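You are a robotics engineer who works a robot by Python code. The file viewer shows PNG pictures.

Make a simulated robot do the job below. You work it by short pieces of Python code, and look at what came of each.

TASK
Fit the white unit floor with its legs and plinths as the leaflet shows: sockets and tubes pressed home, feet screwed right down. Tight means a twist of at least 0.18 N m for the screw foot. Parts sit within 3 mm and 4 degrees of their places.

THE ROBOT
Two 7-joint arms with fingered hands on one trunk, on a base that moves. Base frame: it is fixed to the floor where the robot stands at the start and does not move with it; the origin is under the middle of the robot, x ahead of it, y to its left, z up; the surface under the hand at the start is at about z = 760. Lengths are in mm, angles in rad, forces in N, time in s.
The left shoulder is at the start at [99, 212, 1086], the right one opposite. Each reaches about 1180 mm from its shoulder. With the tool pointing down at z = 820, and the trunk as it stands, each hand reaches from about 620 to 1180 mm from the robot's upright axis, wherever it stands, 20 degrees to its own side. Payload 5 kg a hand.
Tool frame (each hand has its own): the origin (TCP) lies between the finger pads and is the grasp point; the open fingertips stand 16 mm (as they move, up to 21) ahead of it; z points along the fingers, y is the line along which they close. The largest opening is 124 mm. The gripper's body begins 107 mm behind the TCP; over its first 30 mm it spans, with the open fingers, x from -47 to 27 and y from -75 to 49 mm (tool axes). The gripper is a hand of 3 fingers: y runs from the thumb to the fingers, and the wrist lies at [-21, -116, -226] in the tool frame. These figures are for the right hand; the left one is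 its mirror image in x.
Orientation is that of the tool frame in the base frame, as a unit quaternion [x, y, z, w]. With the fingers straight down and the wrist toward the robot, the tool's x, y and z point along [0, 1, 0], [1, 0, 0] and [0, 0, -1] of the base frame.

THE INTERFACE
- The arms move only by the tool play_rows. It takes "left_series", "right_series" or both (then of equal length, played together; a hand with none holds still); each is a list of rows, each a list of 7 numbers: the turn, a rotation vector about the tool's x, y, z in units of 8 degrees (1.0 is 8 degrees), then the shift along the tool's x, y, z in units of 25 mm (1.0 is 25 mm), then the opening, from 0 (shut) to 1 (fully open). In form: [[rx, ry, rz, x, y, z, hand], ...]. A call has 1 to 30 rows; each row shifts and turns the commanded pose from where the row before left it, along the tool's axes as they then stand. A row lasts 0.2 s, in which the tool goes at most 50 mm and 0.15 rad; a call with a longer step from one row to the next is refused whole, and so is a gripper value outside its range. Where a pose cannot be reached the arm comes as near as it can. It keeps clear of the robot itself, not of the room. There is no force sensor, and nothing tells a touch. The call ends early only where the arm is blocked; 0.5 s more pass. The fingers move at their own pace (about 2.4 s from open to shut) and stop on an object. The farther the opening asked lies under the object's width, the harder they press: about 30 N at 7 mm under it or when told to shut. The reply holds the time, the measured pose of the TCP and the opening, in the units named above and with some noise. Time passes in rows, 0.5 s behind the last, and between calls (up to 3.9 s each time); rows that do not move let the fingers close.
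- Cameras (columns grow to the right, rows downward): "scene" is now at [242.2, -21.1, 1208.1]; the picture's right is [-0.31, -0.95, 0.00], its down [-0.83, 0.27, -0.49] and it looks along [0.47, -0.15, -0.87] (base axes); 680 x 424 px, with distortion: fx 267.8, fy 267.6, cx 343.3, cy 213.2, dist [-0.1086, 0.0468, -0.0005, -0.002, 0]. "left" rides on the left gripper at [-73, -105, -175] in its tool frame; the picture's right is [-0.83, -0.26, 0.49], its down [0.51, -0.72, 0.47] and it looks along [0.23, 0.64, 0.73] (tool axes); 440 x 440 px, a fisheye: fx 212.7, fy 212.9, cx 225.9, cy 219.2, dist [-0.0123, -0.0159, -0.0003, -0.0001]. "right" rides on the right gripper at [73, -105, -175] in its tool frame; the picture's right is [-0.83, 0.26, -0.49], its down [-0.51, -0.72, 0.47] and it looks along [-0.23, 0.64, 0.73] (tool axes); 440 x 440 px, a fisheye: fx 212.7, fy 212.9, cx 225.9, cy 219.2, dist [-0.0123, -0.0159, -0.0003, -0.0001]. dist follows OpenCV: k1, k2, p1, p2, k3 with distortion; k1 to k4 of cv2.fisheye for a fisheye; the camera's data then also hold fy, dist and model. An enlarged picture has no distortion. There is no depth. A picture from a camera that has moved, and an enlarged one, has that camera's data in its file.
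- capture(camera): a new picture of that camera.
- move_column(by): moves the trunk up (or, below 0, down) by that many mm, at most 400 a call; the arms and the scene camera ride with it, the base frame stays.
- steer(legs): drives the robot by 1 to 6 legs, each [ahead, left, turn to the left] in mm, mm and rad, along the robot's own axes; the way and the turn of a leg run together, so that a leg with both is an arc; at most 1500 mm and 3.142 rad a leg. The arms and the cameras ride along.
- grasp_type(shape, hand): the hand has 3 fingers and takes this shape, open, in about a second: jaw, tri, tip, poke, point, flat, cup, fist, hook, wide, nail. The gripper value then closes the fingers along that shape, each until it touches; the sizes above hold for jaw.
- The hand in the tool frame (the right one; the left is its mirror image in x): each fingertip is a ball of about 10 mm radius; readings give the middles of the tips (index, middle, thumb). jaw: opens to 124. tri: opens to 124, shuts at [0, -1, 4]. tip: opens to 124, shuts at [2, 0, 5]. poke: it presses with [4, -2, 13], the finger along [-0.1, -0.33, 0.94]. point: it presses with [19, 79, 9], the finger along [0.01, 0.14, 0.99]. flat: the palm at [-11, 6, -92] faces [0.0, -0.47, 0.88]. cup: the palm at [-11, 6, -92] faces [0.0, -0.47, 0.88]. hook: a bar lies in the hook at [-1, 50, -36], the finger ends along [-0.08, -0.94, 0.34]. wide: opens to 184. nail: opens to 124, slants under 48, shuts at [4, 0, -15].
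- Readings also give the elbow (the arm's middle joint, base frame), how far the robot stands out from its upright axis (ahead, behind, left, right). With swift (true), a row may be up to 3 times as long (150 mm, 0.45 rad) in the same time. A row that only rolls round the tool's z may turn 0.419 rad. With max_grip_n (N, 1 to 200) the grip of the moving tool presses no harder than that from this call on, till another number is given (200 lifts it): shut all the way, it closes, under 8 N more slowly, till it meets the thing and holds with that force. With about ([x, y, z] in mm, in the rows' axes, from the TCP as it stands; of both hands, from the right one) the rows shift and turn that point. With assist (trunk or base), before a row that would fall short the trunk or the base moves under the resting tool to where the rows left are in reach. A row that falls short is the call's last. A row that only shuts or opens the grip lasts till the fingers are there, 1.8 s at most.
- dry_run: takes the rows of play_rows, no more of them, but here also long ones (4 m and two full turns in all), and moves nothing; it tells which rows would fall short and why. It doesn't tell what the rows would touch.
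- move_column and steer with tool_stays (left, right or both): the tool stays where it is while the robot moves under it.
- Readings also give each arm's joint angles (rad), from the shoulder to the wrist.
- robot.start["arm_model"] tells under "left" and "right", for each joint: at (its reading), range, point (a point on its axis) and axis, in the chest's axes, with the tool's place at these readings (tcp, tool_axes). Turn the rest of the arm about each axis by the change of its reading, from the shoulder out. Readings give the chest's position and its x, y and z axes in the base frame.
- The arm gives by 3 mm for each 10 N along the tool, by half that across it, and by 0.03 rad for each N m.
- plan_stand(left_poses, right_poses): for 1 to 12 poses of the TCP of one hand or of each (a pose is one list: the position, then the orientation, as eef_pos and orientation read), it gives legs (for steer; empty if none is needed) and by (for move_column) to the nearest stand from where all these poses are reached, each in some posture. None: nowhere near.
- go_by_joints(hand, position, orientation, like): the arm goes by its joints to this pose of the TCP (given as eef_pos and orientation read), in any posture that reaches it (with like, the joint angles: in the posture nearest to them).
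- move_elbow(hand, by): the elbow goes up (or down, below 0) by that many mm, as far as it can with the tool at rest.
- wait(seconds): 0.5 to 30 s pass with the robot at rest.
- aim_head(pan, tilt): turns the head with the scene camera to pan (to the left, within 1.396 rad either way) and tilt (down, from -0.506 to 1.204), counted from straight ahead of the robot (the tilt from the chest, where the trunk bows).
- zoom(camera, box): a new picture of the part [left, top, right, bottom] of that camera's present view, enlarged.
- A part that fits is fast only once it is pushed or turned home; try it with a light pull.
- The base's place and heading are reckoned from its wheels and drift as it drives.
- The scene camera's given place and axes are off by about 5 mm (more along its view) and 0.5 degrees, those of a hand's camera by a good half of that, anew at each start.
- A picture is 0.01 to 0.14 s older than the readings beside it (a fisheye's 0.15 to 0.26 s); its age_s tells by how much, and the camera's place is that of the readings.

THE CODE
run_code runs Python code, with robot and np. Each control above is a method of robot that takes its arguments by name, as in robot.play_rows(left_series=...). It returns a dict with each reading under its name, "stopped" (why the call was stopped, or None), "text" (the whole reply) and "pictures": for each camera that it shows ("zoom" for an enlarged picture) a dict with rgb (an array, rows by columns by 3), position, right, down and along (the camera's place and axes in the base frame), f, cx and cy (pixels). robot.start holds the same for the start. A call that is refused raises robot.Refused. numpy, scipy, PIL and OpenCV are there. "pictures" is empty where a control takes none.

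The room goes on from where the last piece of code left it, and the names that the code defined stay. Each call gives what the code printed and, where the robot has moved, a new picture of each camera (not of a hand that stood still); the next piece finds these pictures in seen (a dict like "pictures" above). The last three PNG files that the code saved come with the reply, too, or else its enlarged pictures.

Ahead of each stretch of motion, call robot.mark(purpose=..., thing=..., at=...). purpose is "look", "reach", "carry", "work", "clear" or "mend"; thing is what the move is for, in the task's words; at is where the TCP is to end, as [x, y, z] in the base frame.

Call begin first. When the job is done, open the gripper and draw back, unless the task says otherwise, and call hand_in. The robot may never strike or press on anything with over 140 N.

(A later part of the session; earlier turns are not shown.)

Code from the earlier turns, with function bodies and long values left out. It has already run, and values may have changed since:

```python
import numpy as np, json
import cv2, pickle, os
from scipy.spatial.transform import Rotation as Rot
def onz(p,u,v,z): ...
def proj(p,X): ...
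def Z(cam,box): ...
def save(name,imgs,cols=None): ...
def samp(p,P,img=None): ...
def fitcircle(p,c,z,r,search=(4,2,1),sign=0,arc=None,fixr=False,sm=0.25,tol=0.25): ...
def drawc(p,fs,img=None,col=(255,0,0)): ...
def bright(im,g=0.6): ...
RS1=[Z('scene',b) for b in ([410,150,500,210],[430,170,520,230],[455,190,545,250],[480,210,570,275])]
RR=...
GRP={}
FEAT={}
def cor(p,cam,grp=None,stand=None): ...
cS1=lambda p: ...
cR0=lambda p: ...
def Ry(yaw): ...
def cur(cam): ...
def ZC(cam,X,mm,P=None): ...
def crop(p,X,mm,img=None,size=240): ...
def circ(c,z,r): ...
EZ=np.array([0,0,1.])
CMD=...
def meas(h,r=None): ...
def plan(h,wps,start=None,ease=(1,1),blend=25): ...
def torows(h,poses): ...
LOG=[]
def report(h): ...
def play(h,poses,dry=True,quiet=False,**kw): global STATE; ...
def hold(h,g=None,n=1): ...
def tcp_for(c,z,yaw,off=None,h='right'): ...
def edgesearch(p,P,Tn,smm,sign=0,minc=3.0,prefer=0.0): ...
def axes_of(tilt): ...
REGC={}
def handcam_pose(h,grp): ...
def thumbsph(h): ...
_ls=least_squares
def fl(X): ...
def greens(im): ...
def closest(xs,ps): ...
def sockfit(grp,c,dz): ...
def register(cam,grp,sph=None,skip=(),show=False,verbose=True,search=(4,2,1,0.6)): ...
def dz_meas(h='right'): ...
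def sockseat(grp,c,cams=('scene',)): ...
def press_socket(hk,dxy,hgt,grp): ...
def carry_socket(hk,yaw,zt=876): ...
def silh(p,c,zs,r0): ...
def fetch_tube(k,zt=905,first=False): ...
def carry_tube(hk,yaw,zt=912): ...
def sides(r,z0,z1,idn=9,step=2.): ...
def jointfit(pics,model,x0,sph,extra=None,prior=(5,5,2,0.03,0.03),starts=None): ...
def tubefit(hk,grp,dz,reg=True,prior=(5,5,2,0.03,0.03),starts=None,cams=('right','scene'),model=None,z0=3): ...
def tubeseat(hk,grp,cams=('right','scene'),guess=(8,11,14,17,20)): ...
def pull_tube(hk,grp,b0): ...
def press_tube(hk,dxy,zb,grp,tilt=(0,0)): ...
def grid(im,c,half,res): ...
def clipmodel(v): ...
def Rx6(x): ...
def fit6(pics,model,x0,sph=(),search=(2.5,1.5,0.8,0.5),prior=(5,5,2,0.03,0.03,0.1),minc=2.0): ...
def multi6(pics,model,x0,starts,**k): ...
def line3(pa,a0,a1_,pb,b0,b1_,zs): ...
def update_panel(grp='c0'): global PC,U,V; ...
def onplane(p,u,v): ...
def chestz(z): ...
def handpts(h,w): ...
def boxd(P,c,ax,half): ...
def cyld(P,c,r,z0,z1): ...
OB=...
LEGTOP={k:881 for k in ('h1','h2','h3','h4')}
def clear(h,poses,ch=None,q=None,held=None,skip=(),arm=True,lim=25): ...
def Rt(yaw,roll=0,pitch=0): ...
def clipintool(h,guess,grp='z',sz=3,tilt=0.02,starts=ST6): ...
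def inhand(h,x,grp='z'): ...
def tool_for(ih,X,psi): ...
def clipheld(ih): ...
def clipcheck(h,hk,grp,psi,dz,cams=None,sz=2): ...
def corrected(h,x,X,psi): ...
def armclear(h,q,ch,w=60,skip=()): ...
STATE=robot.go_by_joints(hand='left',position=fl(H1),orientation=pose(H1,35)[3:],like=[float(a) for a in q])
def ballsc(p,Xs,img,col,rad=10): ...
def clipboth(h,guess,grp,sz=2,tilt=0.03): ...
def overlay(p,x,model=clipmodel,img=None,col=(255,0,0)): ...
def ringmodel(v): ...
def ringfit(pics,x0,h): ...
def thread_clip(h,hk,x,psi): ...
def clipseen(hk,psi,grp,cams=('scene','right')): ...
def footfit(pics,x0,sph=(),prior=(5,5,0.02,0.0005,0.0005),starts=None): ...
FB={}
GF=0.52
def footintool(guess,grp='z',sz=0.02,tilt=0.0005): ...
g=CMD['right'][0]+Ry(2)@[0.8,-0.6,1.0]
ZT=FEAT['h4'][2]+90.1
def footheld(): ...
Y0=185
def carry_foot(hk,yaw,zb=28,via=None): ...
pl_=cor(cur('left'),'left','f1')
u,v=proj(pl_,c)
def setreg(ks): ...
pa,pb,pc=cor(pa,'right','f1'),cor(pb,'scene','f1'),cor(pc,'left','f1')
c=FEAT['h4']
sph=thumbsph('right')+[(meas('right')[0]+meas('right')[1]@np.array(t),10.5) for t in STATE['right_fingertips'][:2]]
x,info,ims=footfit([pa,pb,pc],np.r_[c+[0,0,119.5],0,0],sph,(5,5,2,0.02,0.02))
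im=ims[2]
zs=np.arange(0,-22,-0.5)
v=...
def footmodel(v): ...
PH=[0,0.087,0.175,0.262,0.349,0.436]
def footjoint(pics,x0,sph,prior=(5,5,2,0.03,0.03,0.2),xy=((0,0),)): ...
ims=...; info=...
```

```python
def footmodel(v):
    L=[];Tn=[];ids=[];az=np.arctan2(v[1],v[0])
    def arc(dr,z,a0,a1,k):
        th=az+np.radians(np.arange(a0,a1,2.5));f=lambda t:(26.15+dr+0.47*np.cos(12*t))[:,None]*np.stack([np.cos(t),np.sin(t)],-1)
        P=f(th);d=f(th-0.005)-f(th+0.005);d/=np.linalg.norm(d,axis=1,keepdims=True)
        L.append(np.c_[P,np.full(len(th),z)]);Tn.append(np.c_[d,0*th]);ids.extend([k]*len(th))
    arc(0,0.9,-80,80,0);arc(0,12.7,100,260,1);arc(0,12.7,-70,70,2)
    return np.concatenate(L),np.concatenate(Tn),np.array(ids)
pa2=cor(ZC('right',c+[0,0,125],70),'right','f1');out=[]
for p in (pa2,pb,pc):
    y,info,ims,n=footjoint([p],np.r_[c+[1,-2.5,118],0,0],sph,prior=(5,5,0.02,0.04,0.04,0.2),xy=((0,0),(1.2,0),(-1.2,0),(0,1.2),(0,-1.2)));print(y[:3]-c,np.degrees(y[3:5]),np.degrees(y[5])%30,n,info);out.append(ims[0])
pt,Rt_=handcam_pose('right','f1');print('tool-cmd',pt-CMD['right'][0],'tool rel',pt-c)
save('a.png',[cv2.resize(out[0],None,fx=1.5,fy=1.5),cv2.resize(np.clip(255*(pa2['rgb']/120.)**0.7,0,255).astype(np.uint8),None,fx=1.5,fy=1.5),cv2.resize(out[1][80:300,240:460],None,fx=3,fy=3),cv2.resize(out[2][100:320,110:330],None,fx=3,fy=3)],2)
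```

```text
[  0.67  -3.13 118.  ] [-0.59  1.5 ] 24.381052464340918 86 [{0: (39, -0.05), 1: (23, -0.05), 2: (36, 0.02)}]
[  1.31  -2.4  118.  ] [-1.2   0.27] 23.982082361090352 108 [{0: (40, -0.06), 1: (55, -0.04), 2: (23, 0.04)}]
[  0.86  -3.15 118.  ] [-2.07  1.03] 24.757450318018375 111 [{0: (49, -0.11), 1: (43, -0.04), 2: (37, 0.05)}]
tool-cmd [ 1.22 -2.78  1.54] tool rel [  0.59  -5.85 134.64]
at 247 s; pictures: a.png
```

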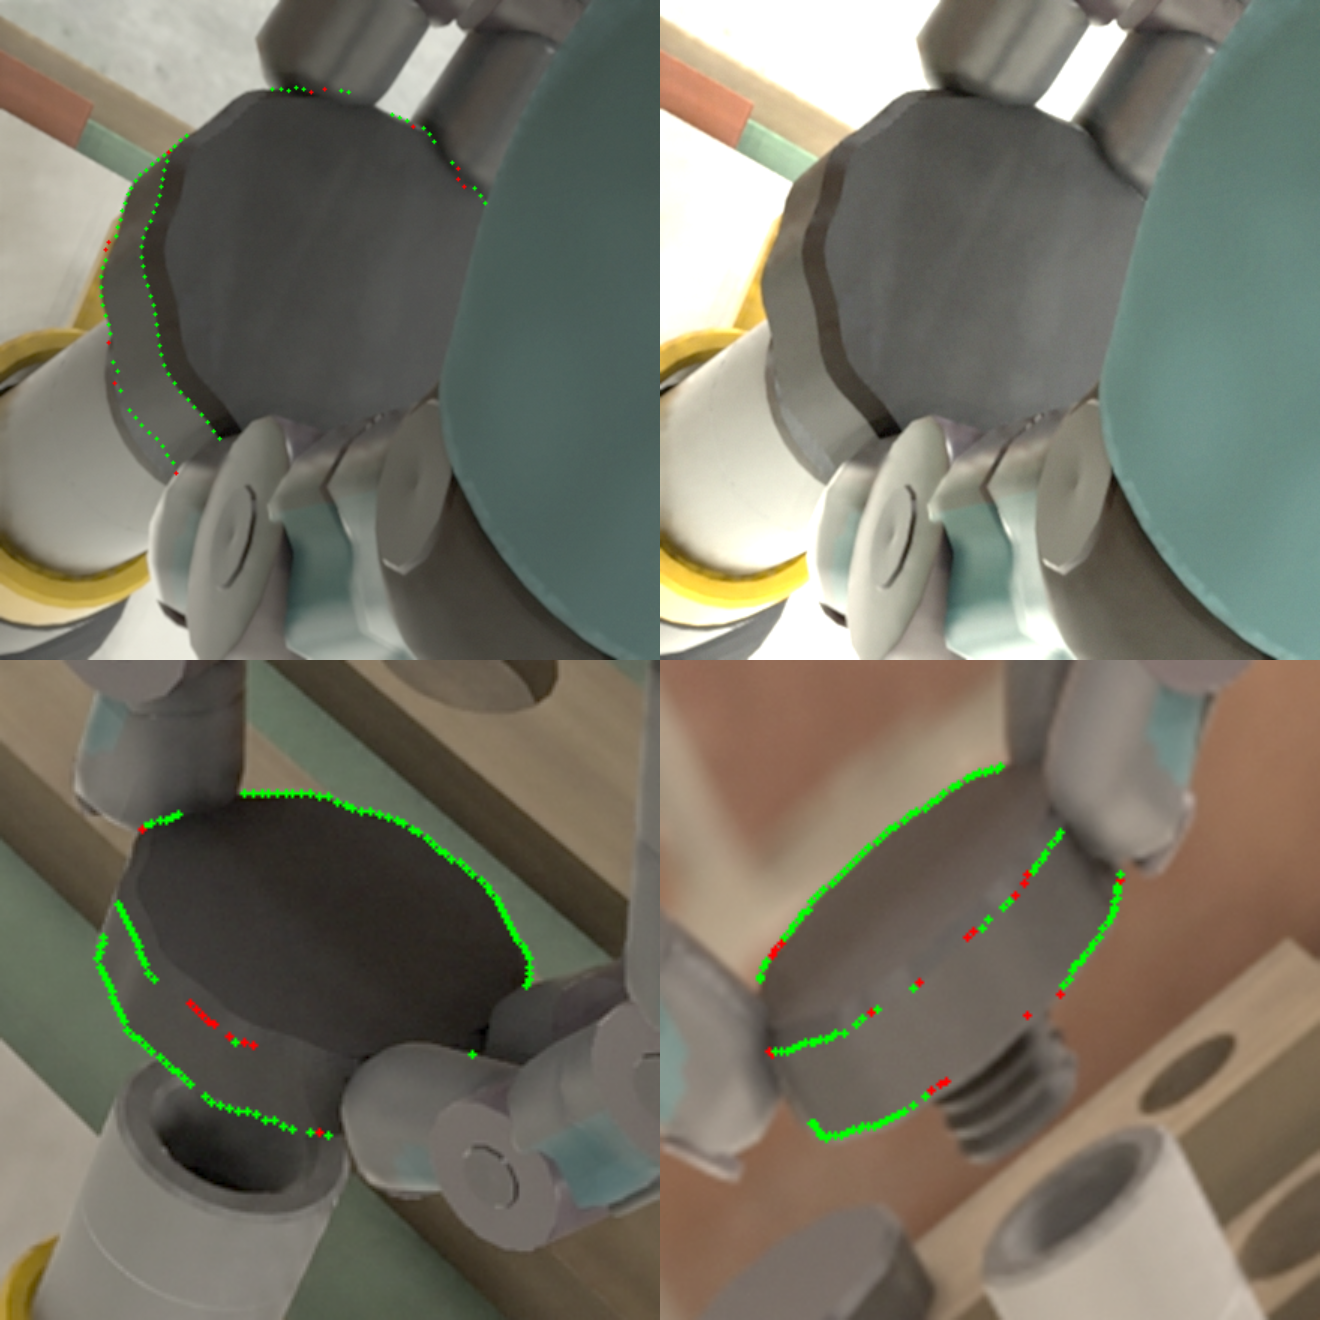

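```python
xf=np.r_[c+[0.95,-2.9,118],np.radians([-1.3,0.95]),0.]
dR=axes_of(xf[3:5]).T
def footpose(zb): return c+[0,0,90.1+zb]+dR@(P_H-xf[:3]),dR@R_H
P_H,R_H=CMD['right'][0].copy(),CMD['right'][1].copy();b0=dz_meas()
robot.mark(purpose='work',thing='screw foot',at=fl(footpose(0)[0]))
ps=plan('right',[(*footpose(22),None,3),(*footpose(10.5),None,2.5)],blend=0.1);play('right',ps+ps[-1:]*2);print('give',dz_meas()-b0)
def tipsph(): 
    pm,Rm_=meas('right');return thumbsph('right')+[(pm+Rm_@np.array(t),10.5) for t in STATE['right_fingertips'][:2]]
def footstate(hk,grp,zb,cams=('right','scene','left'),dzs=(0,),sxy=0.7,show=True):
    c=FEAT[hk];setreg([k for k in ('h1','h2','h3','h4') if k!=hk and LEGTOP[k]<885]);pics=[];m=c+[0,0,97+zb]
    for cam in cams:
        try: register(cam,grp,verbose=False)
        except Exception: GRP[cam,grp]=np.zeros(6)
        if cam=='left':
            u,v=proj(cor(cur('left'),'left',grp),m);pics.append(cor(Z('left',[u-16,v-16,u+16,v+16]),'left',grp))
        else: pics.append(cor(ZC(cam,m,80),cam,grp))
    y,info,ims,n=multi6(pics,footmodel,np.r_[c+[0,0,90.1+zb],0,0,0],[(0,0,d,0,0,ph) for ph in PH for d in dzs],prior=(sxy,sxy,4,0.02,0.02,0.2),search=(2,1.2,0.7,0.5),minc=0.8,sph=tipsph())
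    print('foot off',(y[:3]-c)[:2],'gap %.2f'%(y[2]-c[2]-90.1),'tilt',np.degrees(y[3:5]),'phase %.1f'%(np.degrees(y[5])%30),n,[sum(v[0] for v in i.values()) for i in info])
    if 'right' in cams:
        pt,Rt_=handcam_pose('right',grp);a=Rt_.T@Rx6(y)[:,0];print('   in tool',Rt_.T@(y[:3]-pt),'phase in tool %.1f'%(np.degrees(np.arctan2(a[1],a[0]))%30),'tool-cmd',pt-CMD['right'][0],np.degrees(Rot.from_matrix(Rt_@CMD['right'][1].T).as_rotvec()))
    if show: save('a.png',[crop(p,m-[0,0,8],100,im,420) for p,im in zip(pics,ims)],3)
    return y
y=footstate('h4','f2',10.5,dzs=(0,2,4,6))
```

```text
right t 249.0 tcp [ 497.8 -368.   911.8] meas-cmd [ 0.19 -0.44  5.48] rot [-0.29  0.02  0.1 ] w 40.1 tips [[9.2, 29.7, 5.3], [-15.9, 28.8, 3.5], [-0.1, -33.4, 3.1]]
   q [1.911, 1.274, -1.576, 1.955, 1.85, -1.953, -2.498] elbow [250.6, -590.5, 1199.1] chest [57.0, 66.8, 1234.8] stopped None
give 3.4360297869545775
foot off [-0.06  0.2 ] gap 14.15 tilt [-0.92 -0.53] phase 24.0 260 [98, 114, 92]
   in tool [-2.43 -0.87 16.36] phase in tool 11.2 tool-cmd [ 0.87 -2.09  4.89] [-0.28  0.03  0.2 ]
at 249 s; pictures: scene, right, a.png
```

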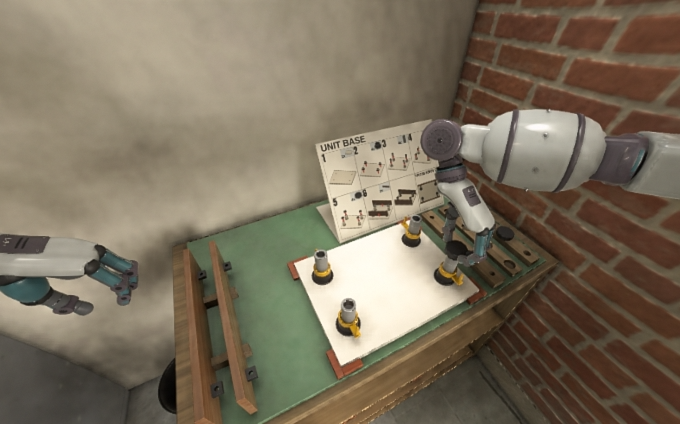

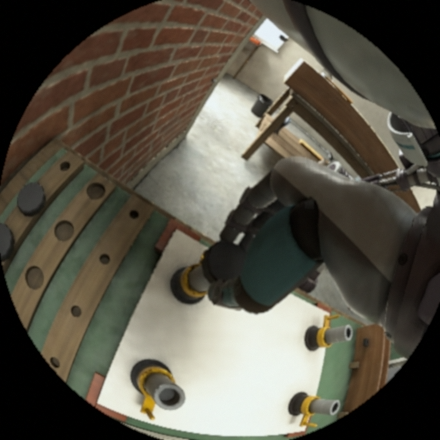

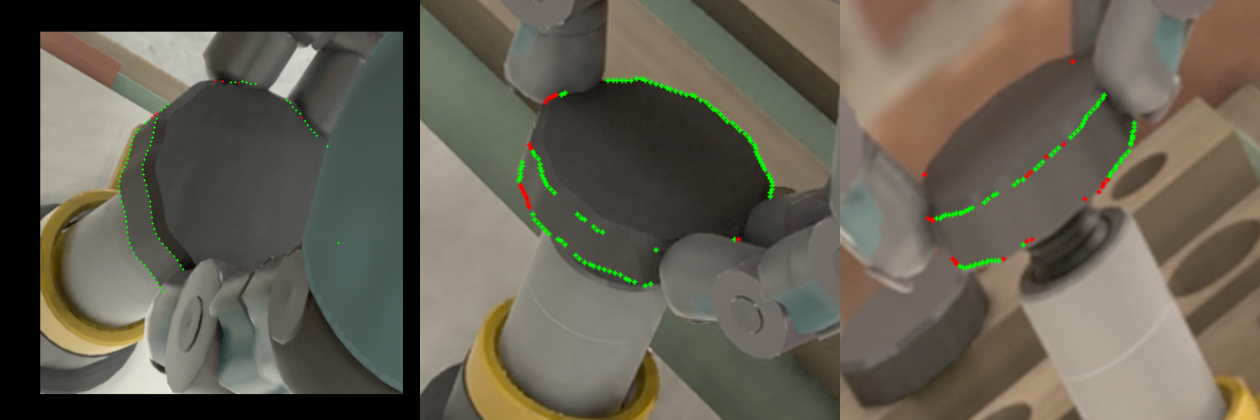

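```python
def yaw_of(R): return np.degrees(np.arctan2(R[1,1],R[0,1]))
YAW=185.
def Rz(d): return Rot.from_euler('z',d,degrees=True).as_matrix()
def spin(hk,y0,y1,dz,efun,g=None,rate=8.0,h='right'):
    """turn the commanded pose about the leg's axis from yaw y0 to y1, sinking by dz"""
    c=np.r_[FEAT[hk][:2],0];X0,R0_,g0=CMD[h];n=int(np.ceil(abs(y1-y0)/rate))+1;w=np.ones(n);w[0]=w[-1]=0.5;s=np.cumsum(w)/w.sum();out=[]
    for t in s:
        y=y0+(y1-y0)*t;Q=Rz(y-y0);out.append((c+Q@(X0+efun(y0)-c)-efun(y)-[0,0,dz*t],Q@R0_,g0 if g is None else g))
    return out
def e4(y): return np.array([np.interp(y,[35,185],[0.3,0.9]),np.interp(y,[35,185],[-0.5,-2.1]),0])
ps=spin('h4',185,75,0.3,e4);clear('right',ps,lim=30,skip=('h4',))
play('right',ps+ps[-1:]*2);YAW=75.
y=footstate('h4','f3',13,dzs=(0,-2))
```

```text
clear {} margin 0.09 ikerr 0.0 q end [ 1.8   1.64 -1.53  2.06  2.03 -1.   -1.1 ] elbow [  76.85 -624.69 1226.55]
right t 252.8 tcp [ 497.5 -363.9  909.2] meas-cmd [0.65 0.45 3.18] rot [-0.15  0.17 -0.06] w 40.4 tips [[9.2, 29.7, 5.3], [-15.9, 28.8, 3.5], [1.1, -35.4, 3.3]]
   q [1.761, 1.641, -1.485, 2.061, 2.037, -1.002, -1.098] elbow [77.3, -626.1, 1227.9] chest [55.9, 67.4, 1235.8] stopped None
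foot off [-0.58  0.51] gap 14.14 tilt [-0.76 -0.36] phase 3.0 224 [104, 103, 61]
   in tool [-2.05 -1.77 14.38] phase in tool 12.0 tool-cmd [0.31 0.39 3.17] [-0.02  0.18  0.09]
at 253 s; pictures: scene, right, a.png
```

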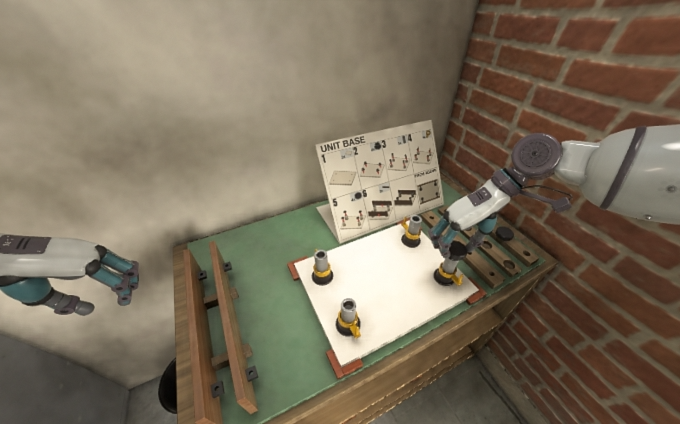

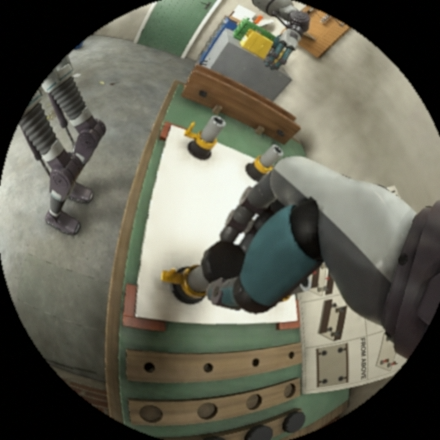

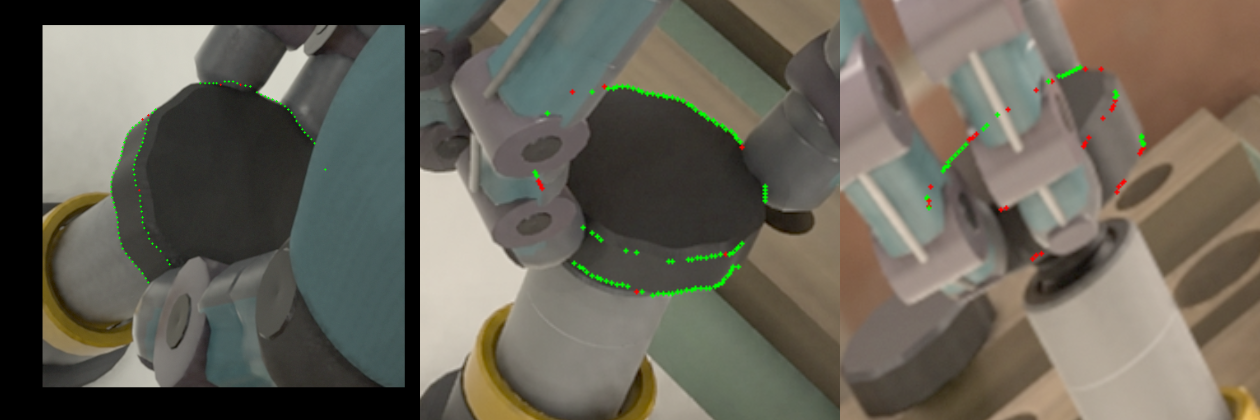

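```python
y=footstate('h4','f3',13,cams=('right','scene'),dzs=(1,0,-1,-2),sxy=0.15)
y=footstate('h4','f3',13,cams=('scene',),dzs=(1,0,-1,-2),sxy=0.05,show=False)
```

```text
foot off [-0.46  0.44] gap 14.03 tilt [-0.42 -0.42] phase 3.0 201 [99, 111]
   in tool [-2.18 -1.82 14.49] phase in tool 12.1 tool-cmd [0.31 0.4  3.18] [-0.03  0.18  0.09]
foot off [-0.02 -0.01] gap 13.42 tilt [-0.54 -0.55] phase 3.4 106 [110]
at 253 s; pictures: a.png
```

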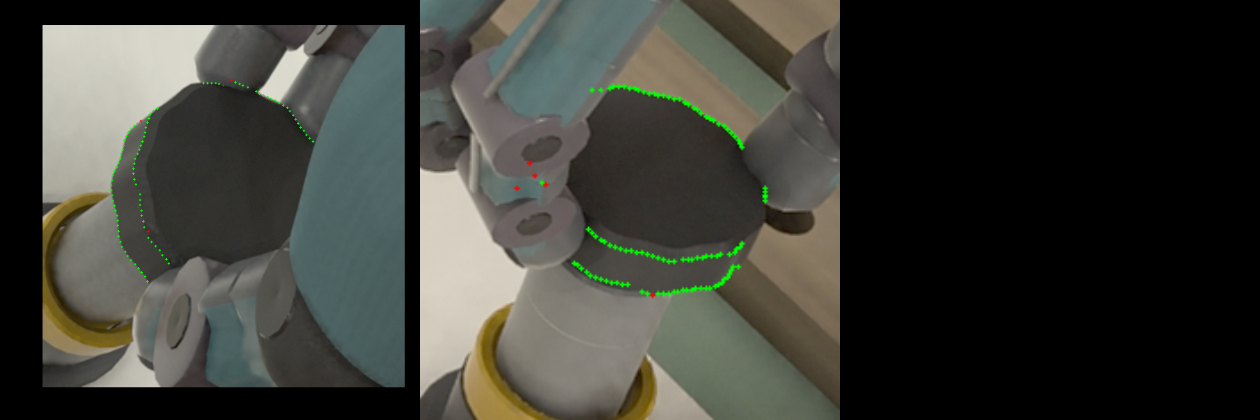

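```python
def e4(y): return np.array([np.interp(y,[75,185],[0.5,0.9]),np.interp(y,[35,75],[-0.4,-0.1]),0])
ps=spin('h4',75,-50,1.0,e4);clear('right',ps,lim=30,skip=('h4',))
play('right',ps+ps[-1:]*2);YAW=-50.
print([l for l in STATE['text'].split('\n') if 'allow' in l])
y=footstate('h4','f4',12.5,dzs=(1,0,-1,-2),sxy=0.3)
```

```text
clear {} margin 0.06 ikerr 0.0 q end [ 1.69  1.52 -1.46  2.44  0.75 -1.6   1.84] elbow [ 130.5  -620.38 1208.55]
right t 256.7 tcp [ 501.7 -365.8  908.8] meas-cmd [-0.57  0.63  3.78] rot [ 0.08 -0.23  0.13] w 40.2 tips [[9.2, 29.7, 5.3], [-15.9, 28.8, 3.5], [-0.1, -33.7, 2.5]]
   q [1.803, 1.524, -1.569, 2.442, 0.763, -1.597, 1.84] elbow [131.6, -620.3, 1209.3] chest [55.7, 67.6, 1236.2] stopped None
["right joints allow a turn about the tool's z of: [1.047, -4.712]"]
foot off [ 0.33 -0.34] gap 12.28 tilt [-1.52 -0.49] phase 29.7 207 [101, 91, 68]
   in tool [-2.91 -1.1  15.71] phase in tool 10.7 tool-cmd [0.85 0.09 3.63] [-0.07 -0.09  0.35]
at 257 s; pictures: scene, right, a.png
```

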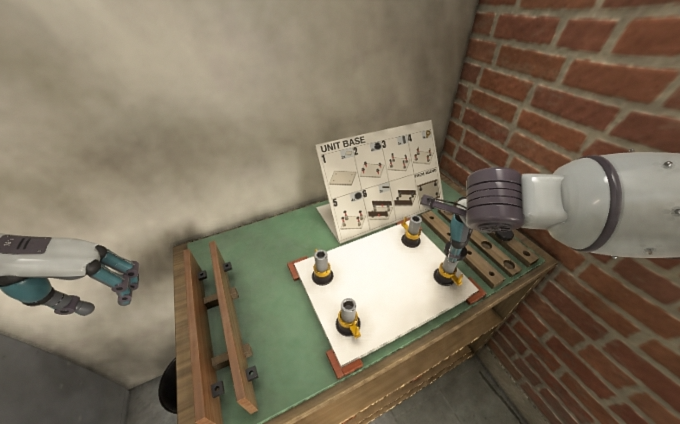

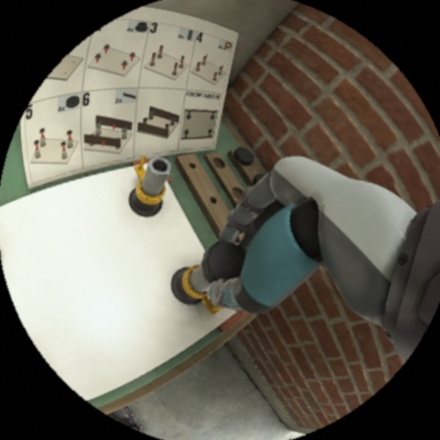

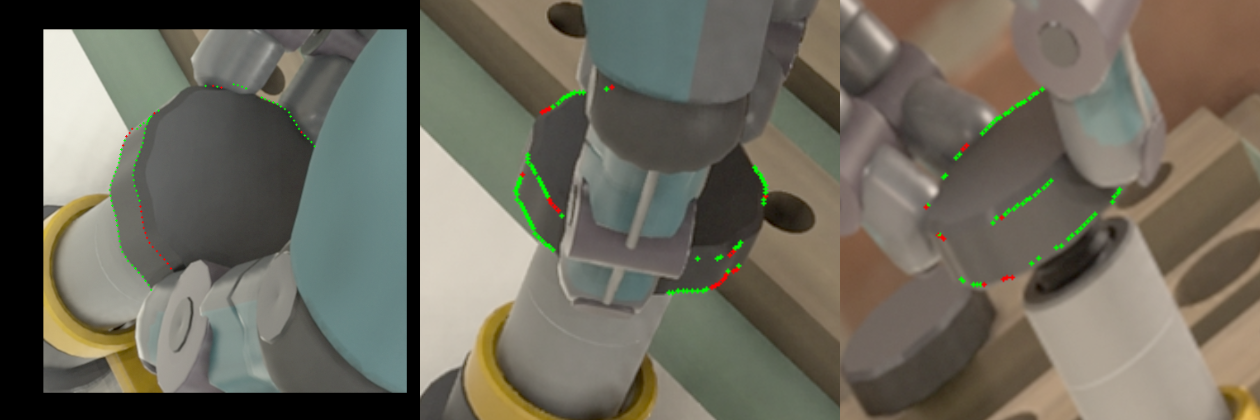

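```python
import inspect
y=footstate('h4','s1',12.3)
report('right')
```

```text
foot off [ 0.33 -0.37] gap 12.26 tilt [-1.5  -0.28] phase 29.6 201 [101, 88, 70]
   in tool [-2.92 -1.08 15.71] phase in tool 10.8 tool-cmd [0.84 0.09 3.62] [-0.07 -0.09  0.35]
right t 256.7 tcp [ 501.7 -365.8  908.8] meas-cmd [-0.57  0.63  3.78] rot [ 0.08 -0.23  0.13] w 40.2 tips [[9.2, 29.7, 5.3], [-15.9, 28.8, 3.5], [-0.1, -33.7, 2.5]]
   q [1.803, 1.524, -1.569, 2.442, 0.763, -1.597, 1.84] elbow [131.6, -620.3, 1209.3] chest [55.7, 67.6, 1236.2] stopped None
at 257 s; pictures: a.png
```

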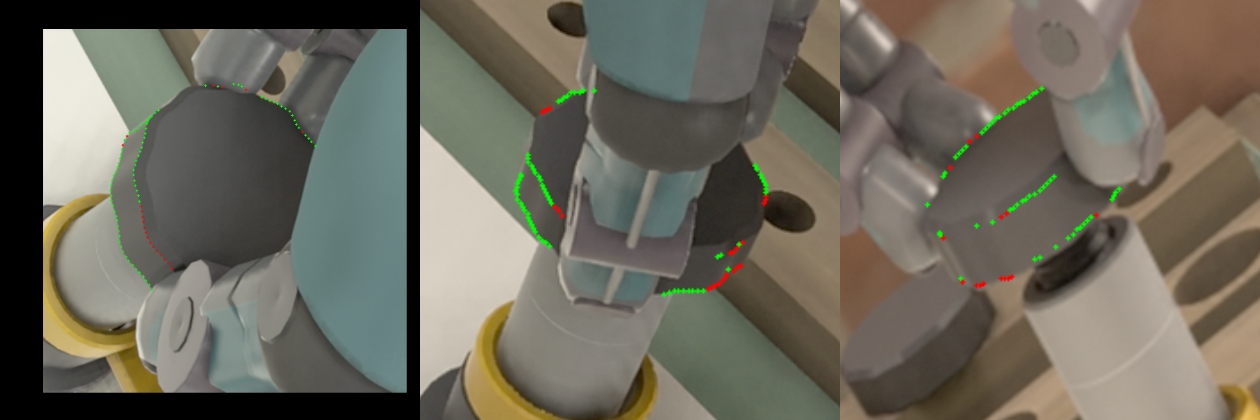

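```python
def windback(hk,y0,y1,z,efun,rate=8.4,h='right'):
    X0,R0_,g0=CMD[h];n=int(np.ceil(abs(y1-y0)/rate))+1;w=np.ones(n);w[0]=w[-1]=0.5;s=np.cumsum(w)/w.sum();out=[]
    d0=X0-(tcp_for(FEAT[hk],z,y0)-efun(y0));rv=Rot.from_matrix(Ry(y0).T@R0_).as_rotvec()
    for t in s:
        y=y0+(y1-y0)*t;k=max(0,1-2.5*t)
        out.append((tcp_for(FEAT[hk],z,y)-efun(y)+k*d0,Ry(y)@Rot.from_rotvec(k*rv).as_matrix(),GF))
    return out
gap=12.26
ps=windback('h4',-50,205,ZT+gap+12.3,e4,rate=8.0)
print(len(ps),ps[0][0],ps[-1][0])
q=clear('right',ps,skip=('h4',),lim=40)
rows=torows('right',ps[:30]);print(robot.dry_run(right_series=rows)['text'])
print(list(OB.keys()))
```

```text
33 [ 502.16 -366.19  905.03] [ 499.   -370.05  905.31]
clear {} margin 0.00 ikerr 10.4 q end [ 1.95  1.24 -1.66  2.01  1.69 -2.01 -2.76] elbow [ 261.67 -584.8  1203.22]
every row is in reach
right fingertips at the last pose, as now bent (base frame): [[470.0, -382.0, 901.0], [468.0, -357.0, 902.0], [532.0, -367.0, 903.0]]
['leaflet', 'brick', 'back', 'table', 'cabinet', 'plA', 'plB', 'h1', 'h2', 'h3', 'h4', 'f1', 'f2', 'f3', 'f4']
at 257 s; pictures: scene
```

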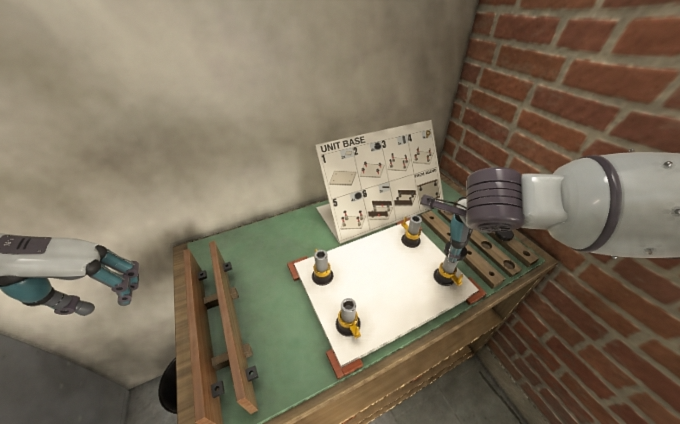

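```python
for y1 in (185,195,205,215,225):
    ps=windback('h4',-50,y1,ZT+gap+12.3,e4,rate=10.0)
    d=robot.dry_run(right_series=torows('right',ps));print(y1,len(ps),d['text'][:300].replace('\n',' | '))
for h,p,r in LOG[-8:]:
    print(h,p[0],r['clock'],r['right_joint angles'])
```

```text
185 25 every row is in reach | right fingertips at the last pose, as now bent (base frame): [[471.0, -382.0, 901.0], [468.0, -357.0, 902.0], [532.0, -368.0, 903.0]]
195 26 every row is in reach | right fingertips at the last pose, as now bent (base frame): [[474.0, -387.0, 901.0], [467.0, -363.0, 902.0], [532.0, -362.0, 903.0]]
205 27 every row is in reach | right fingertips at the last pose, as now bent (base frame): [[477.0, -391.0, 901.0], [467.0, -368.0, 902.0], [531.0, -356.0, 903.0]]
215 28 every row is in reach | right fingertips at the last pose, as now bent (base frame): [[482.0, -394.0, 901.0], [467.0, -374.0, 902.0], [528.0, -351.0, 903.0]]
225 29 every row is in reach | right fingertips at the last pose, as now bent (base frame): [[487.0, -397.0, 901.0], [469.0, -379.0, 902.0], [525.0, -346.0, 903.0]]
left [590. 345. 975.] 235.4 [0.002, 0.86, 0.874, 1.874, 1.183, -1.33, -0.258]
right [ 467.26 -647.12  809.5 ] 237.5 [0.007, 0.81, 0.785, 1.81, 1.166, -1.232, -0.361]
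right [ 466.63 -646.34  808.5 ] 239.4 [0.007, 0.81, 0.785, 1.808, 1.166, -1.23, -0.361]
right [ 498.01 -376.91  935.94] 245.9 [1.813, 1.286, -1.415, 1.925, 1.906, -2.009, -2.386]
right [ 498.81 -370.12  923.75] 246.9 [1.936, 1.265, -1.58, 1.948, 1.869, -1.993, -2.482]
right [ 497.61 -367.56  906.32] 249.0 [1.911, 1.274, -1.576, 1.955, 1.85, -1.953, -2.498]
right [ 496.85 -364.35  906.02] 252.8 [1.761, 1.641, -1.485, 2.061, 2.037, -1.002, -1.098]
right [ 502.27 -366.43  905.02] 256.7 [1.803, 1.524, -1.569, 2.442, 0.763, -1.597, 1.84]
at 257 s; pictures: scene
```

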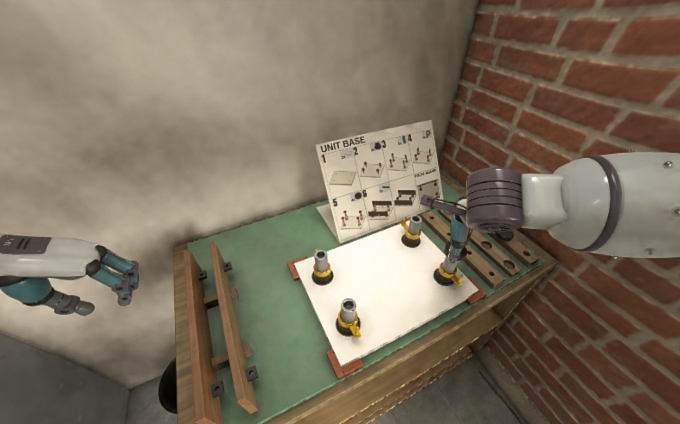

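```python
ps=windback('h4',-50,190,ZT+gap+12.3,e4,rate=8.3);print(len(ps))
robot.mark(purpose='reach',thing='screw foot (new grip for the next turn)',at=fl(ps[-1][0]))
play('right',hold('right',GF,1),dry=False,quiet=True)
print(STATE['clock'],STATE['right_width'])
play('right',ps)
play('right',hold('right',0.0,4),dry=False)
YAW=190
y=footstate('h4','s2',gap)
```

```text
30
258.3 64.6
right t 264.8 tcp [ 497.3 -370.5  905.2] meas-cmd [-0.88 -0.44 -0.11] rot [ 0.09 -0.07 -0.02] w 64.6 tips [[9.2, 41.6, 4.3], [-16.0, 41.9, 4.0], [-0.1, -42.5, 2.8]]
   q [1.861, 1.257, -1.545, 1.962, 1.792, -1.991, -2.552] elbow [254.7, -589.6, 1188.3] chest [56.4, 67.1, 1237.0] stopped None
right t 266.9 tcp [ 497.2 -370.4  905.6] meas-cmd [-0.98 -0.34  0.29] rot [ 0.09 -0.07 -0.02] w 40.0 tips [[8.6, 26.8, 4.7], [-16.2, 28.1, 5.5], [0.4, -36.4, 3.0]]
   q [1.861, 1.257, -1.545, 1.962, 1.794, -1.991, -2.548] elbow [254.7, -589.6, 1188.3] chest [56.4, 67.0, 1237.1] stopped None
foot off [ 0.41 -0.51] gap 11.69 tilt [-0.43 -0.1 ] phase 29.4 234 [85, 110, 106]
   in tool [-4.22 -2.06 13.24] phase in tool 10.5 tool-cmd [ 0.34 -2.    0.37] [-0.07 -0.18 -0.03]
at 267 s; pictures: scene, right, a.png
```

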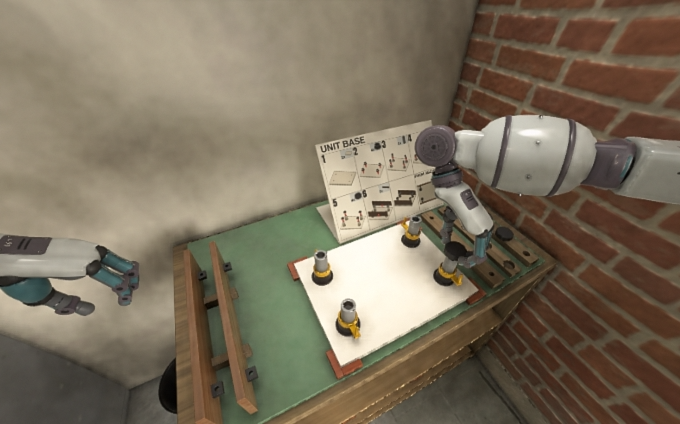

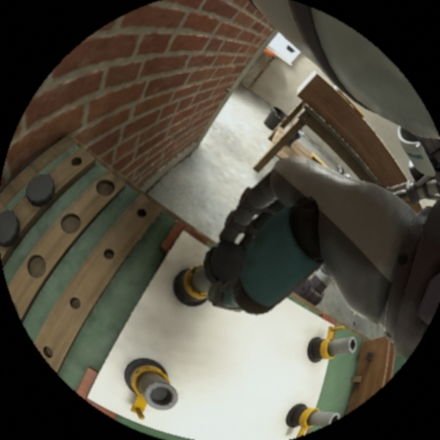

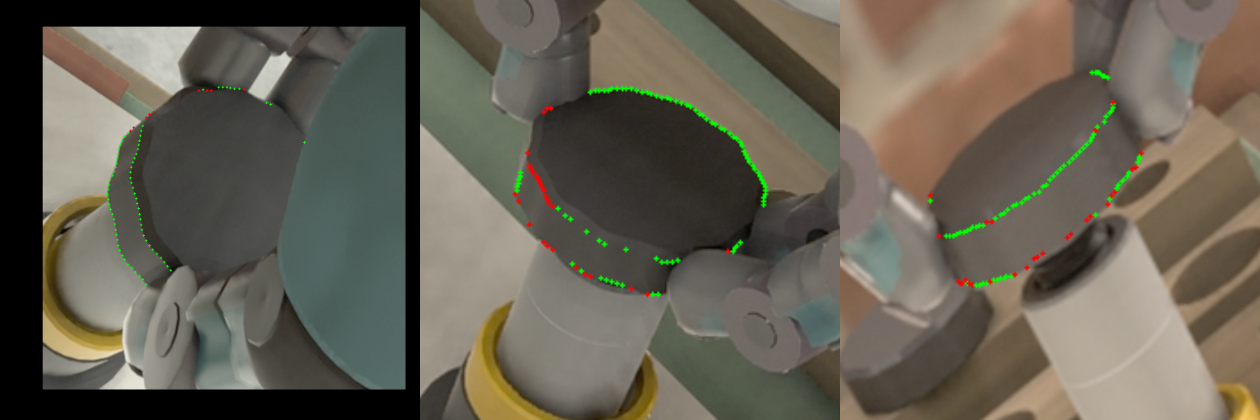

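```python
def e4(y): return np.array([np.interp(y,[-50,75,190],[0.5,0.5,0.0]),np.interp(y,[-50,35,75,190],[0.2,-0.4,-0.4,-1.4]),0])
ps=spin('h4',190,-50,2.6,e4,rate=8.3);print(len(ps))
robot.mark(purpose='work',thing='screw foot',at=fl(ps[-1][0]))
play('right',ps);YAW=-50
y=footstate('h4','s3',9.8)
```

```text
30
right t 273.3 tcp [ 503.8 -367.8  903.5] meas-cmd [ 0.4  -1.66  0.79] rot [ 0.19 -0.18 -0.12] w 39.1 tips [[8.6, 26.8, 4.7], [-15.2, 27.9, 4.9], [0.4, -36.4, 3.0]]
   q [1.777, 1.532, -1.559, 2.452, 0.724, -1.58, 1.868] elbow [128.4, -623.9, 1211.7] chest [56.9, 66.4, 1234.9] stopped None
foot off [ 0.4  -0.96] gap 9.75 tilt [-2.56 -0.92] phase 29.5 181 [81, 86, 76]
   in tool [-4.62 -2.14 13.1 ] phase in tool 10.6 tool-cmd [ 1.29 -0.58  0.92] [ 0.21 -0.3   0.11]
at 273 s; pictures: scene, right, a.png
```

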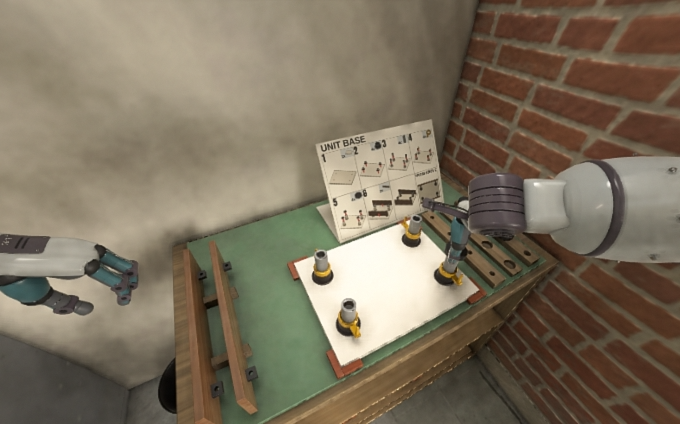

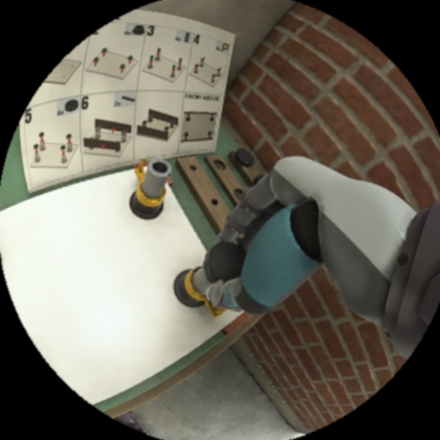

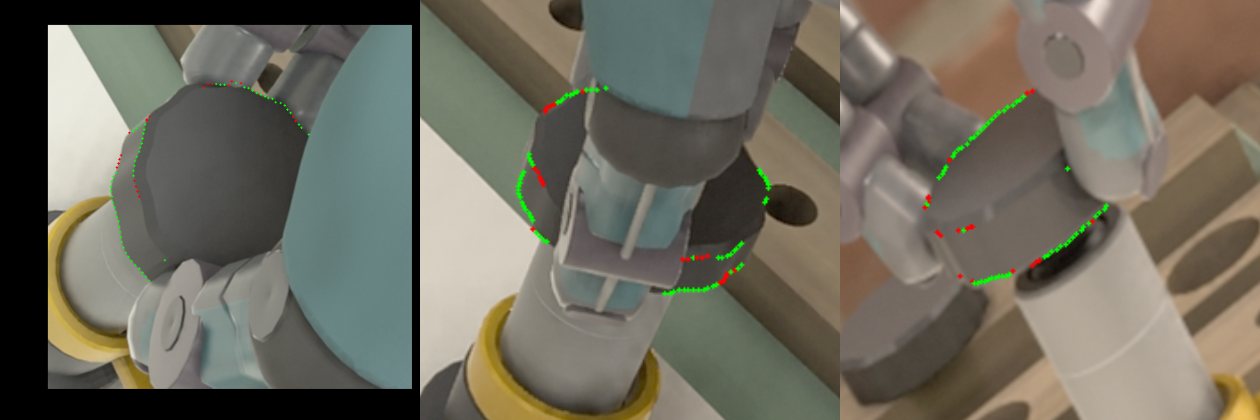

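```python
def regrip(hk,y0,y1,gap,efun,zg=12.6):
    ps=windback(hk,y0,y1,ZT+gap+zg,efun,rate=8.56)
    robot.mark(purpose='reach',thing='screw foot (new grip for the next turn)',at=fl(ps[-1][0]))
    play('right',hold('right',GF,1),dry=False,quiet=True)
    play('right',ps,quiet=True)
    play('right',hold('right',0.0,4),dry=False,quiet=True);print('regrip tips',STATE['right_fingertips'],'w',STATE['right_width'])
def stroke(hk,y0,y1,dz,efun,**kw):
    ps=spin(hk,y0,y1,dz,efun,rate=8.56)
    robot.mark(purpose='work',thing='screw foot',at=fl(ps[-1][0]))
    play('right',ps,**kw)
gap=9.75;N=4
for k in range(2):
    regrip('h4',-50,198,gap,e4)
    y=footstate('h4','s%d'%N,gap,show=False);N+=1;g1=y[2]-FEAT['h4'][2]-90.1
    stroke('h4',198,-50,2.6,e4)
    y=footstate('h4','s%d'%N,g1-2.2);N+=1;gap=y[2]-FEAT['h4'][2]-90.1
    if abs(g1-gap-2.2)>0.9: break
YAW=-50
```

```text
regrip tips [[9.1, 29.9, 4.9], [-17.1, 29.8, 6.0], [-0.1, -33.4, 3.8]] w 40.7
foot off [-0.06 -0.44] gap 9.85 tilt [-0.66  0.21] phase 0.0 281 [97, 125, 102]
   in tool [-3.13  0.24 12.93] phase in tool 18.1 tool-cmd [ 1.09 -1.58  0.44] [-0.13  0.08  0.15]
right t 289.5 tcp [ 502.9 -365.2  901.1] meas-cmd [1.08 0.81 0.6 ] rot [-0.07 -0.15 -0.23] w 40.0 tips [[9.1, 29.9, 4.9], [-17.1, 29.8, 6.0], [0.8, -34.6, 3.0]]
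   q [1.775, 1.531, -1.557, 2.456, 0.721, -1.585, 1.868] elbow [130.5, -621.5, 1207.9] chest [56.7, 66.9, 1232.2] stopped None
foot off [ 0.03 -0.65] gap 7.71 tilt [-1.06  0.01] phase 20.9 231 [97, 88, 101]
   in tool [-2.92 -0.26 12.71] phase in tool 18.9 tool-cmd [ 0.05 -0.02  0.67] [ 0.02 -0.06 -0.13]
regrip tips [[9.3, 28.9, 4.9], [-15.5, 28.8, 4.1], [-0.4, -33.4, 2.4]] w 40.8
foot off [ 0.68 -0.52] gap 7.25 tilt [-0.41 -0.15] phase 21.4 287 [95, 133, 97]
   in tool [-2.92 -0.92 11.42] phase in tool 26.8 tool-cmd [ 0.7  -1.83 -1.63] [-0.11  0.27  0.19]
right t 305.4 tcp [ 502.3 -367.5  898.6] meas-cmd [ 0.48 -1.49  0.14] rot [ 0.23 -0.28 -0.01] w 39.2 tips [[9.3, 28.9, 4.9], [-16.3, 29.5, 4.5], [-0.6, -35.1, 4.7]]
   q [1.768, 1.534, -1.567, 2.454, 0.707, -1.569, 1.873] elbow [126.8, -618.6, 1207.9] chest [57.3, 66.6, 1233.8] stopped None
foot off [-0.69  0.46] gap 5.43 tilt [-2.7  -0.81] phase 11.8 167 [64, 61, 90]
   in tool [-4.37 -0.41 11.98] phase in tool 28.5 tool-cmd [ 0.5   1.91 -0.28] [ 0.14 -0.16  0.33]
at 305 s; pictures: scene, right, a.png
```

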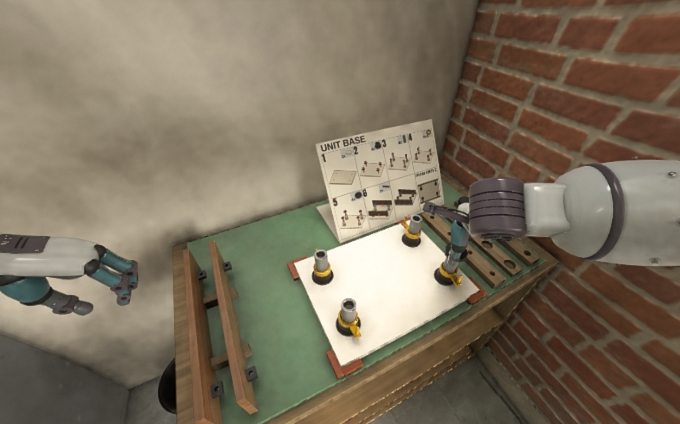

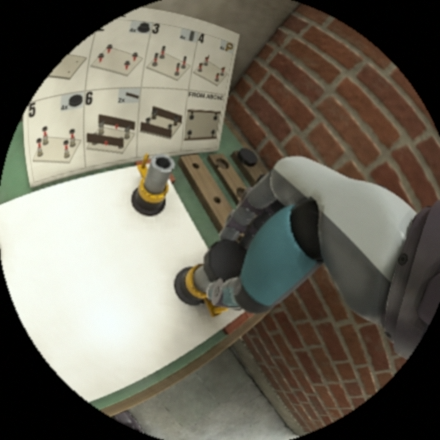

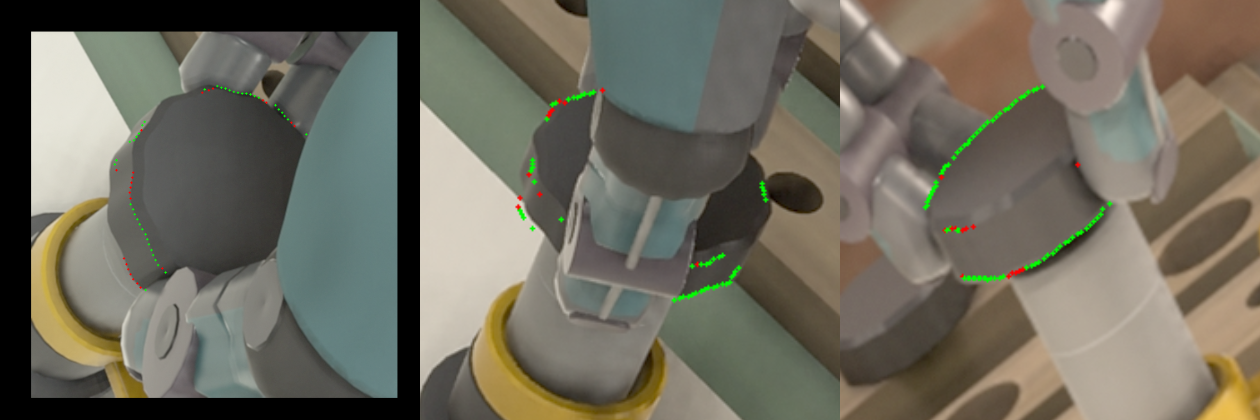

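```python
def regrip(hk,y0,y1,gap,efun,zg=12.6,gn=12):
    ps=windback(hk,y0,y1,ZT+gap+zg,efun,rate=8.56)
    robot.mark(purpose='reach',thing='screw foot (new grip for the next turn)',at=fl(ps[-1][0]))
    play('right',hold('right',GF,1),dry=False,quiet=True)
    play('right',ps,quiet=True)
    play('right',hold('right',0.0,4),dry=False,quiet=True,max_grip_n=gn);print('regrip tips',STATE['right_fingertips'],'w',STATE['right_width'])
gap=5.4
regrip('h4',-50,198,gap,e4)
y=footstate('h4','s%d'%N,gap,show=False);N+=1;g1=y[2]-FEAT['h4'][2]-90.1
stroke('h4',198,-50,2.3,e4)
y=footstate('h4','s%d'%N,g1-2.1);N+=1;gap=y[2]-FEAT['h4'][2]-90.1
```

```text
regrip tips [[9.4, 30.6, 5.7], [-16.0, 30.4, 6.3], [-0.7, -35.1, 4.1]] w 43.2
foot off [ 0.82 -0.49] gap 5.25 tilt [-1.31  0.91] phase 12.6 313 [103, 140, 128]
   in tool [-2.09 -0.57 11.67] phase in tool 5.6 tool-cmd [ 0.92 -0.84 -1.07] [-0.39  0.29  0.21]
right t 321.4 tcp [ 501.6 -366.5  896.3] meas-cmd [-0.22 -0.49 -0.15] rot [-0.03 -0.25  0.24] w 43.1 tips [[9.4, 30.6, 5.7], [-16.0, 30.4, 6.3], [-0.2, -34.8, 2.9]]
   q [1.77, 1.529, -1.58, 2.452, 0.7, -1.569, 1.878] elbow [130.7, -621.0, 1208.6] chest [57.2, 66.3, 1234.3] stopped None
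foot off [0.61 0.44] gap 3.08 tilt [-2.   0.5] phase 4.6 226 [103, 76, 104]
   in tool [-2.62 -0.94 11.28] phase in tool 5.7 tool-cmd [ 0.76  0.36 -1.32] [ 0.06 -0.4   0.26]
at 321 s; pictures: scene, right, a.png
```

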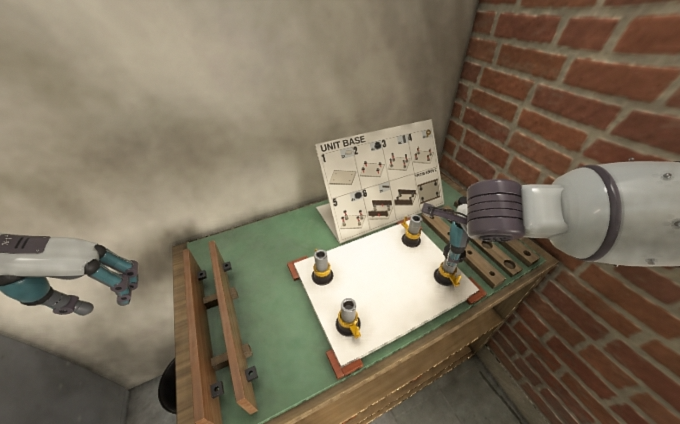

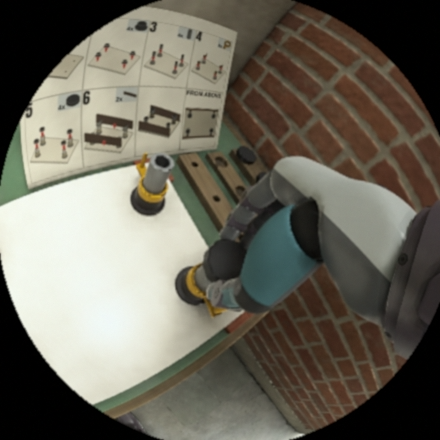

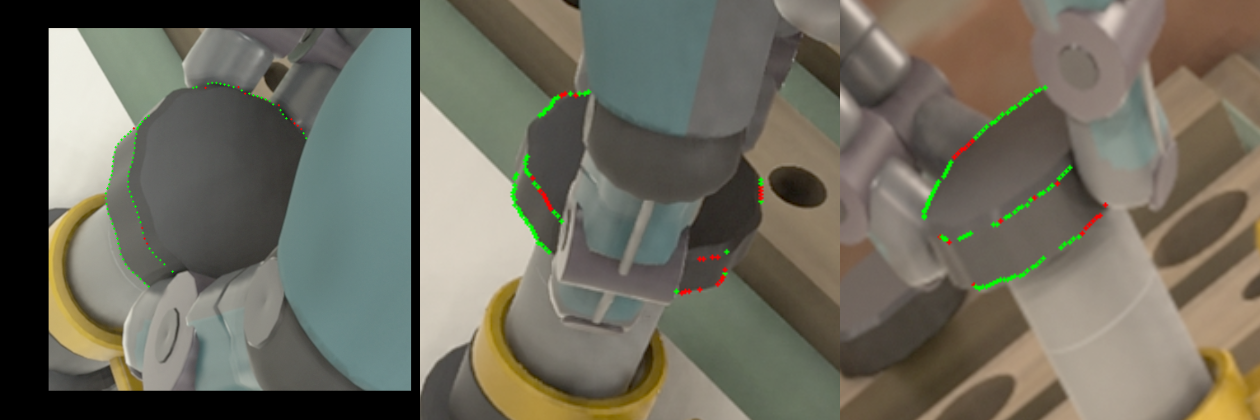

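```python
gap=3.1
regrip('h4',-50,198,gap,e4,zg=13.2)
y=footstate('h4','s%d'%N,gap,show=False);N+=1;g1=y[2]-FEAT['h4'][2]-90.1
stroke('h4',198,-50,2.2,e4)
y=footstate('h4','s%d'%N,g1-2.1);N+=1;gap=y[2]-FEAT['h4'][2]-90.1
```

```text
regrip tips [[9.3, 29.8, 5.4], [-16.2, 29.4, 5.1], [0.2, -34.9, 4.7]] w 43.3
foot off [0.54 0.13] gap 2.43 tilt [-1.08 -0.07] phase 5.0 291 [96, 130, 116]
   in tool [-1.79 -0.48 12.76] phase in tool 12.7 tool-cmd [ 0.62  0.   -1.1 ] [-0.    0.26 -0.24]
right t 337.2 tcp [ 501.1 -366.8  894. ] meas-cmd [-0.72 -0.79 -0.85] rot [ 0.04 -0.11 -0.01] w 43.2 tips [[9.3, 29.8, 5.4], [-16.2, 29.4, 5.1], [-1.1, -35.0, 2.6]]
   q [1.737, 1.531, -1.548, 2.452, 0.698, -1.567, 1.878] elbow [125.7, -624.2, 1205.4] chest [57.2, 66.0, 1234.3] stopped None
foot off [-0.06 -0.15] gap 0.70 tilt [-1.56 -0.28] phase 28.1 227 [101, 86, 95]
   in tool [-2.61 -0.99 11.92] phase in tool 12.1 tool-cmd [ 0.15 -0.29 -1.46] [ 0.15 -0.24  0.19]
at 337 s; pictures: scene, a.png
```

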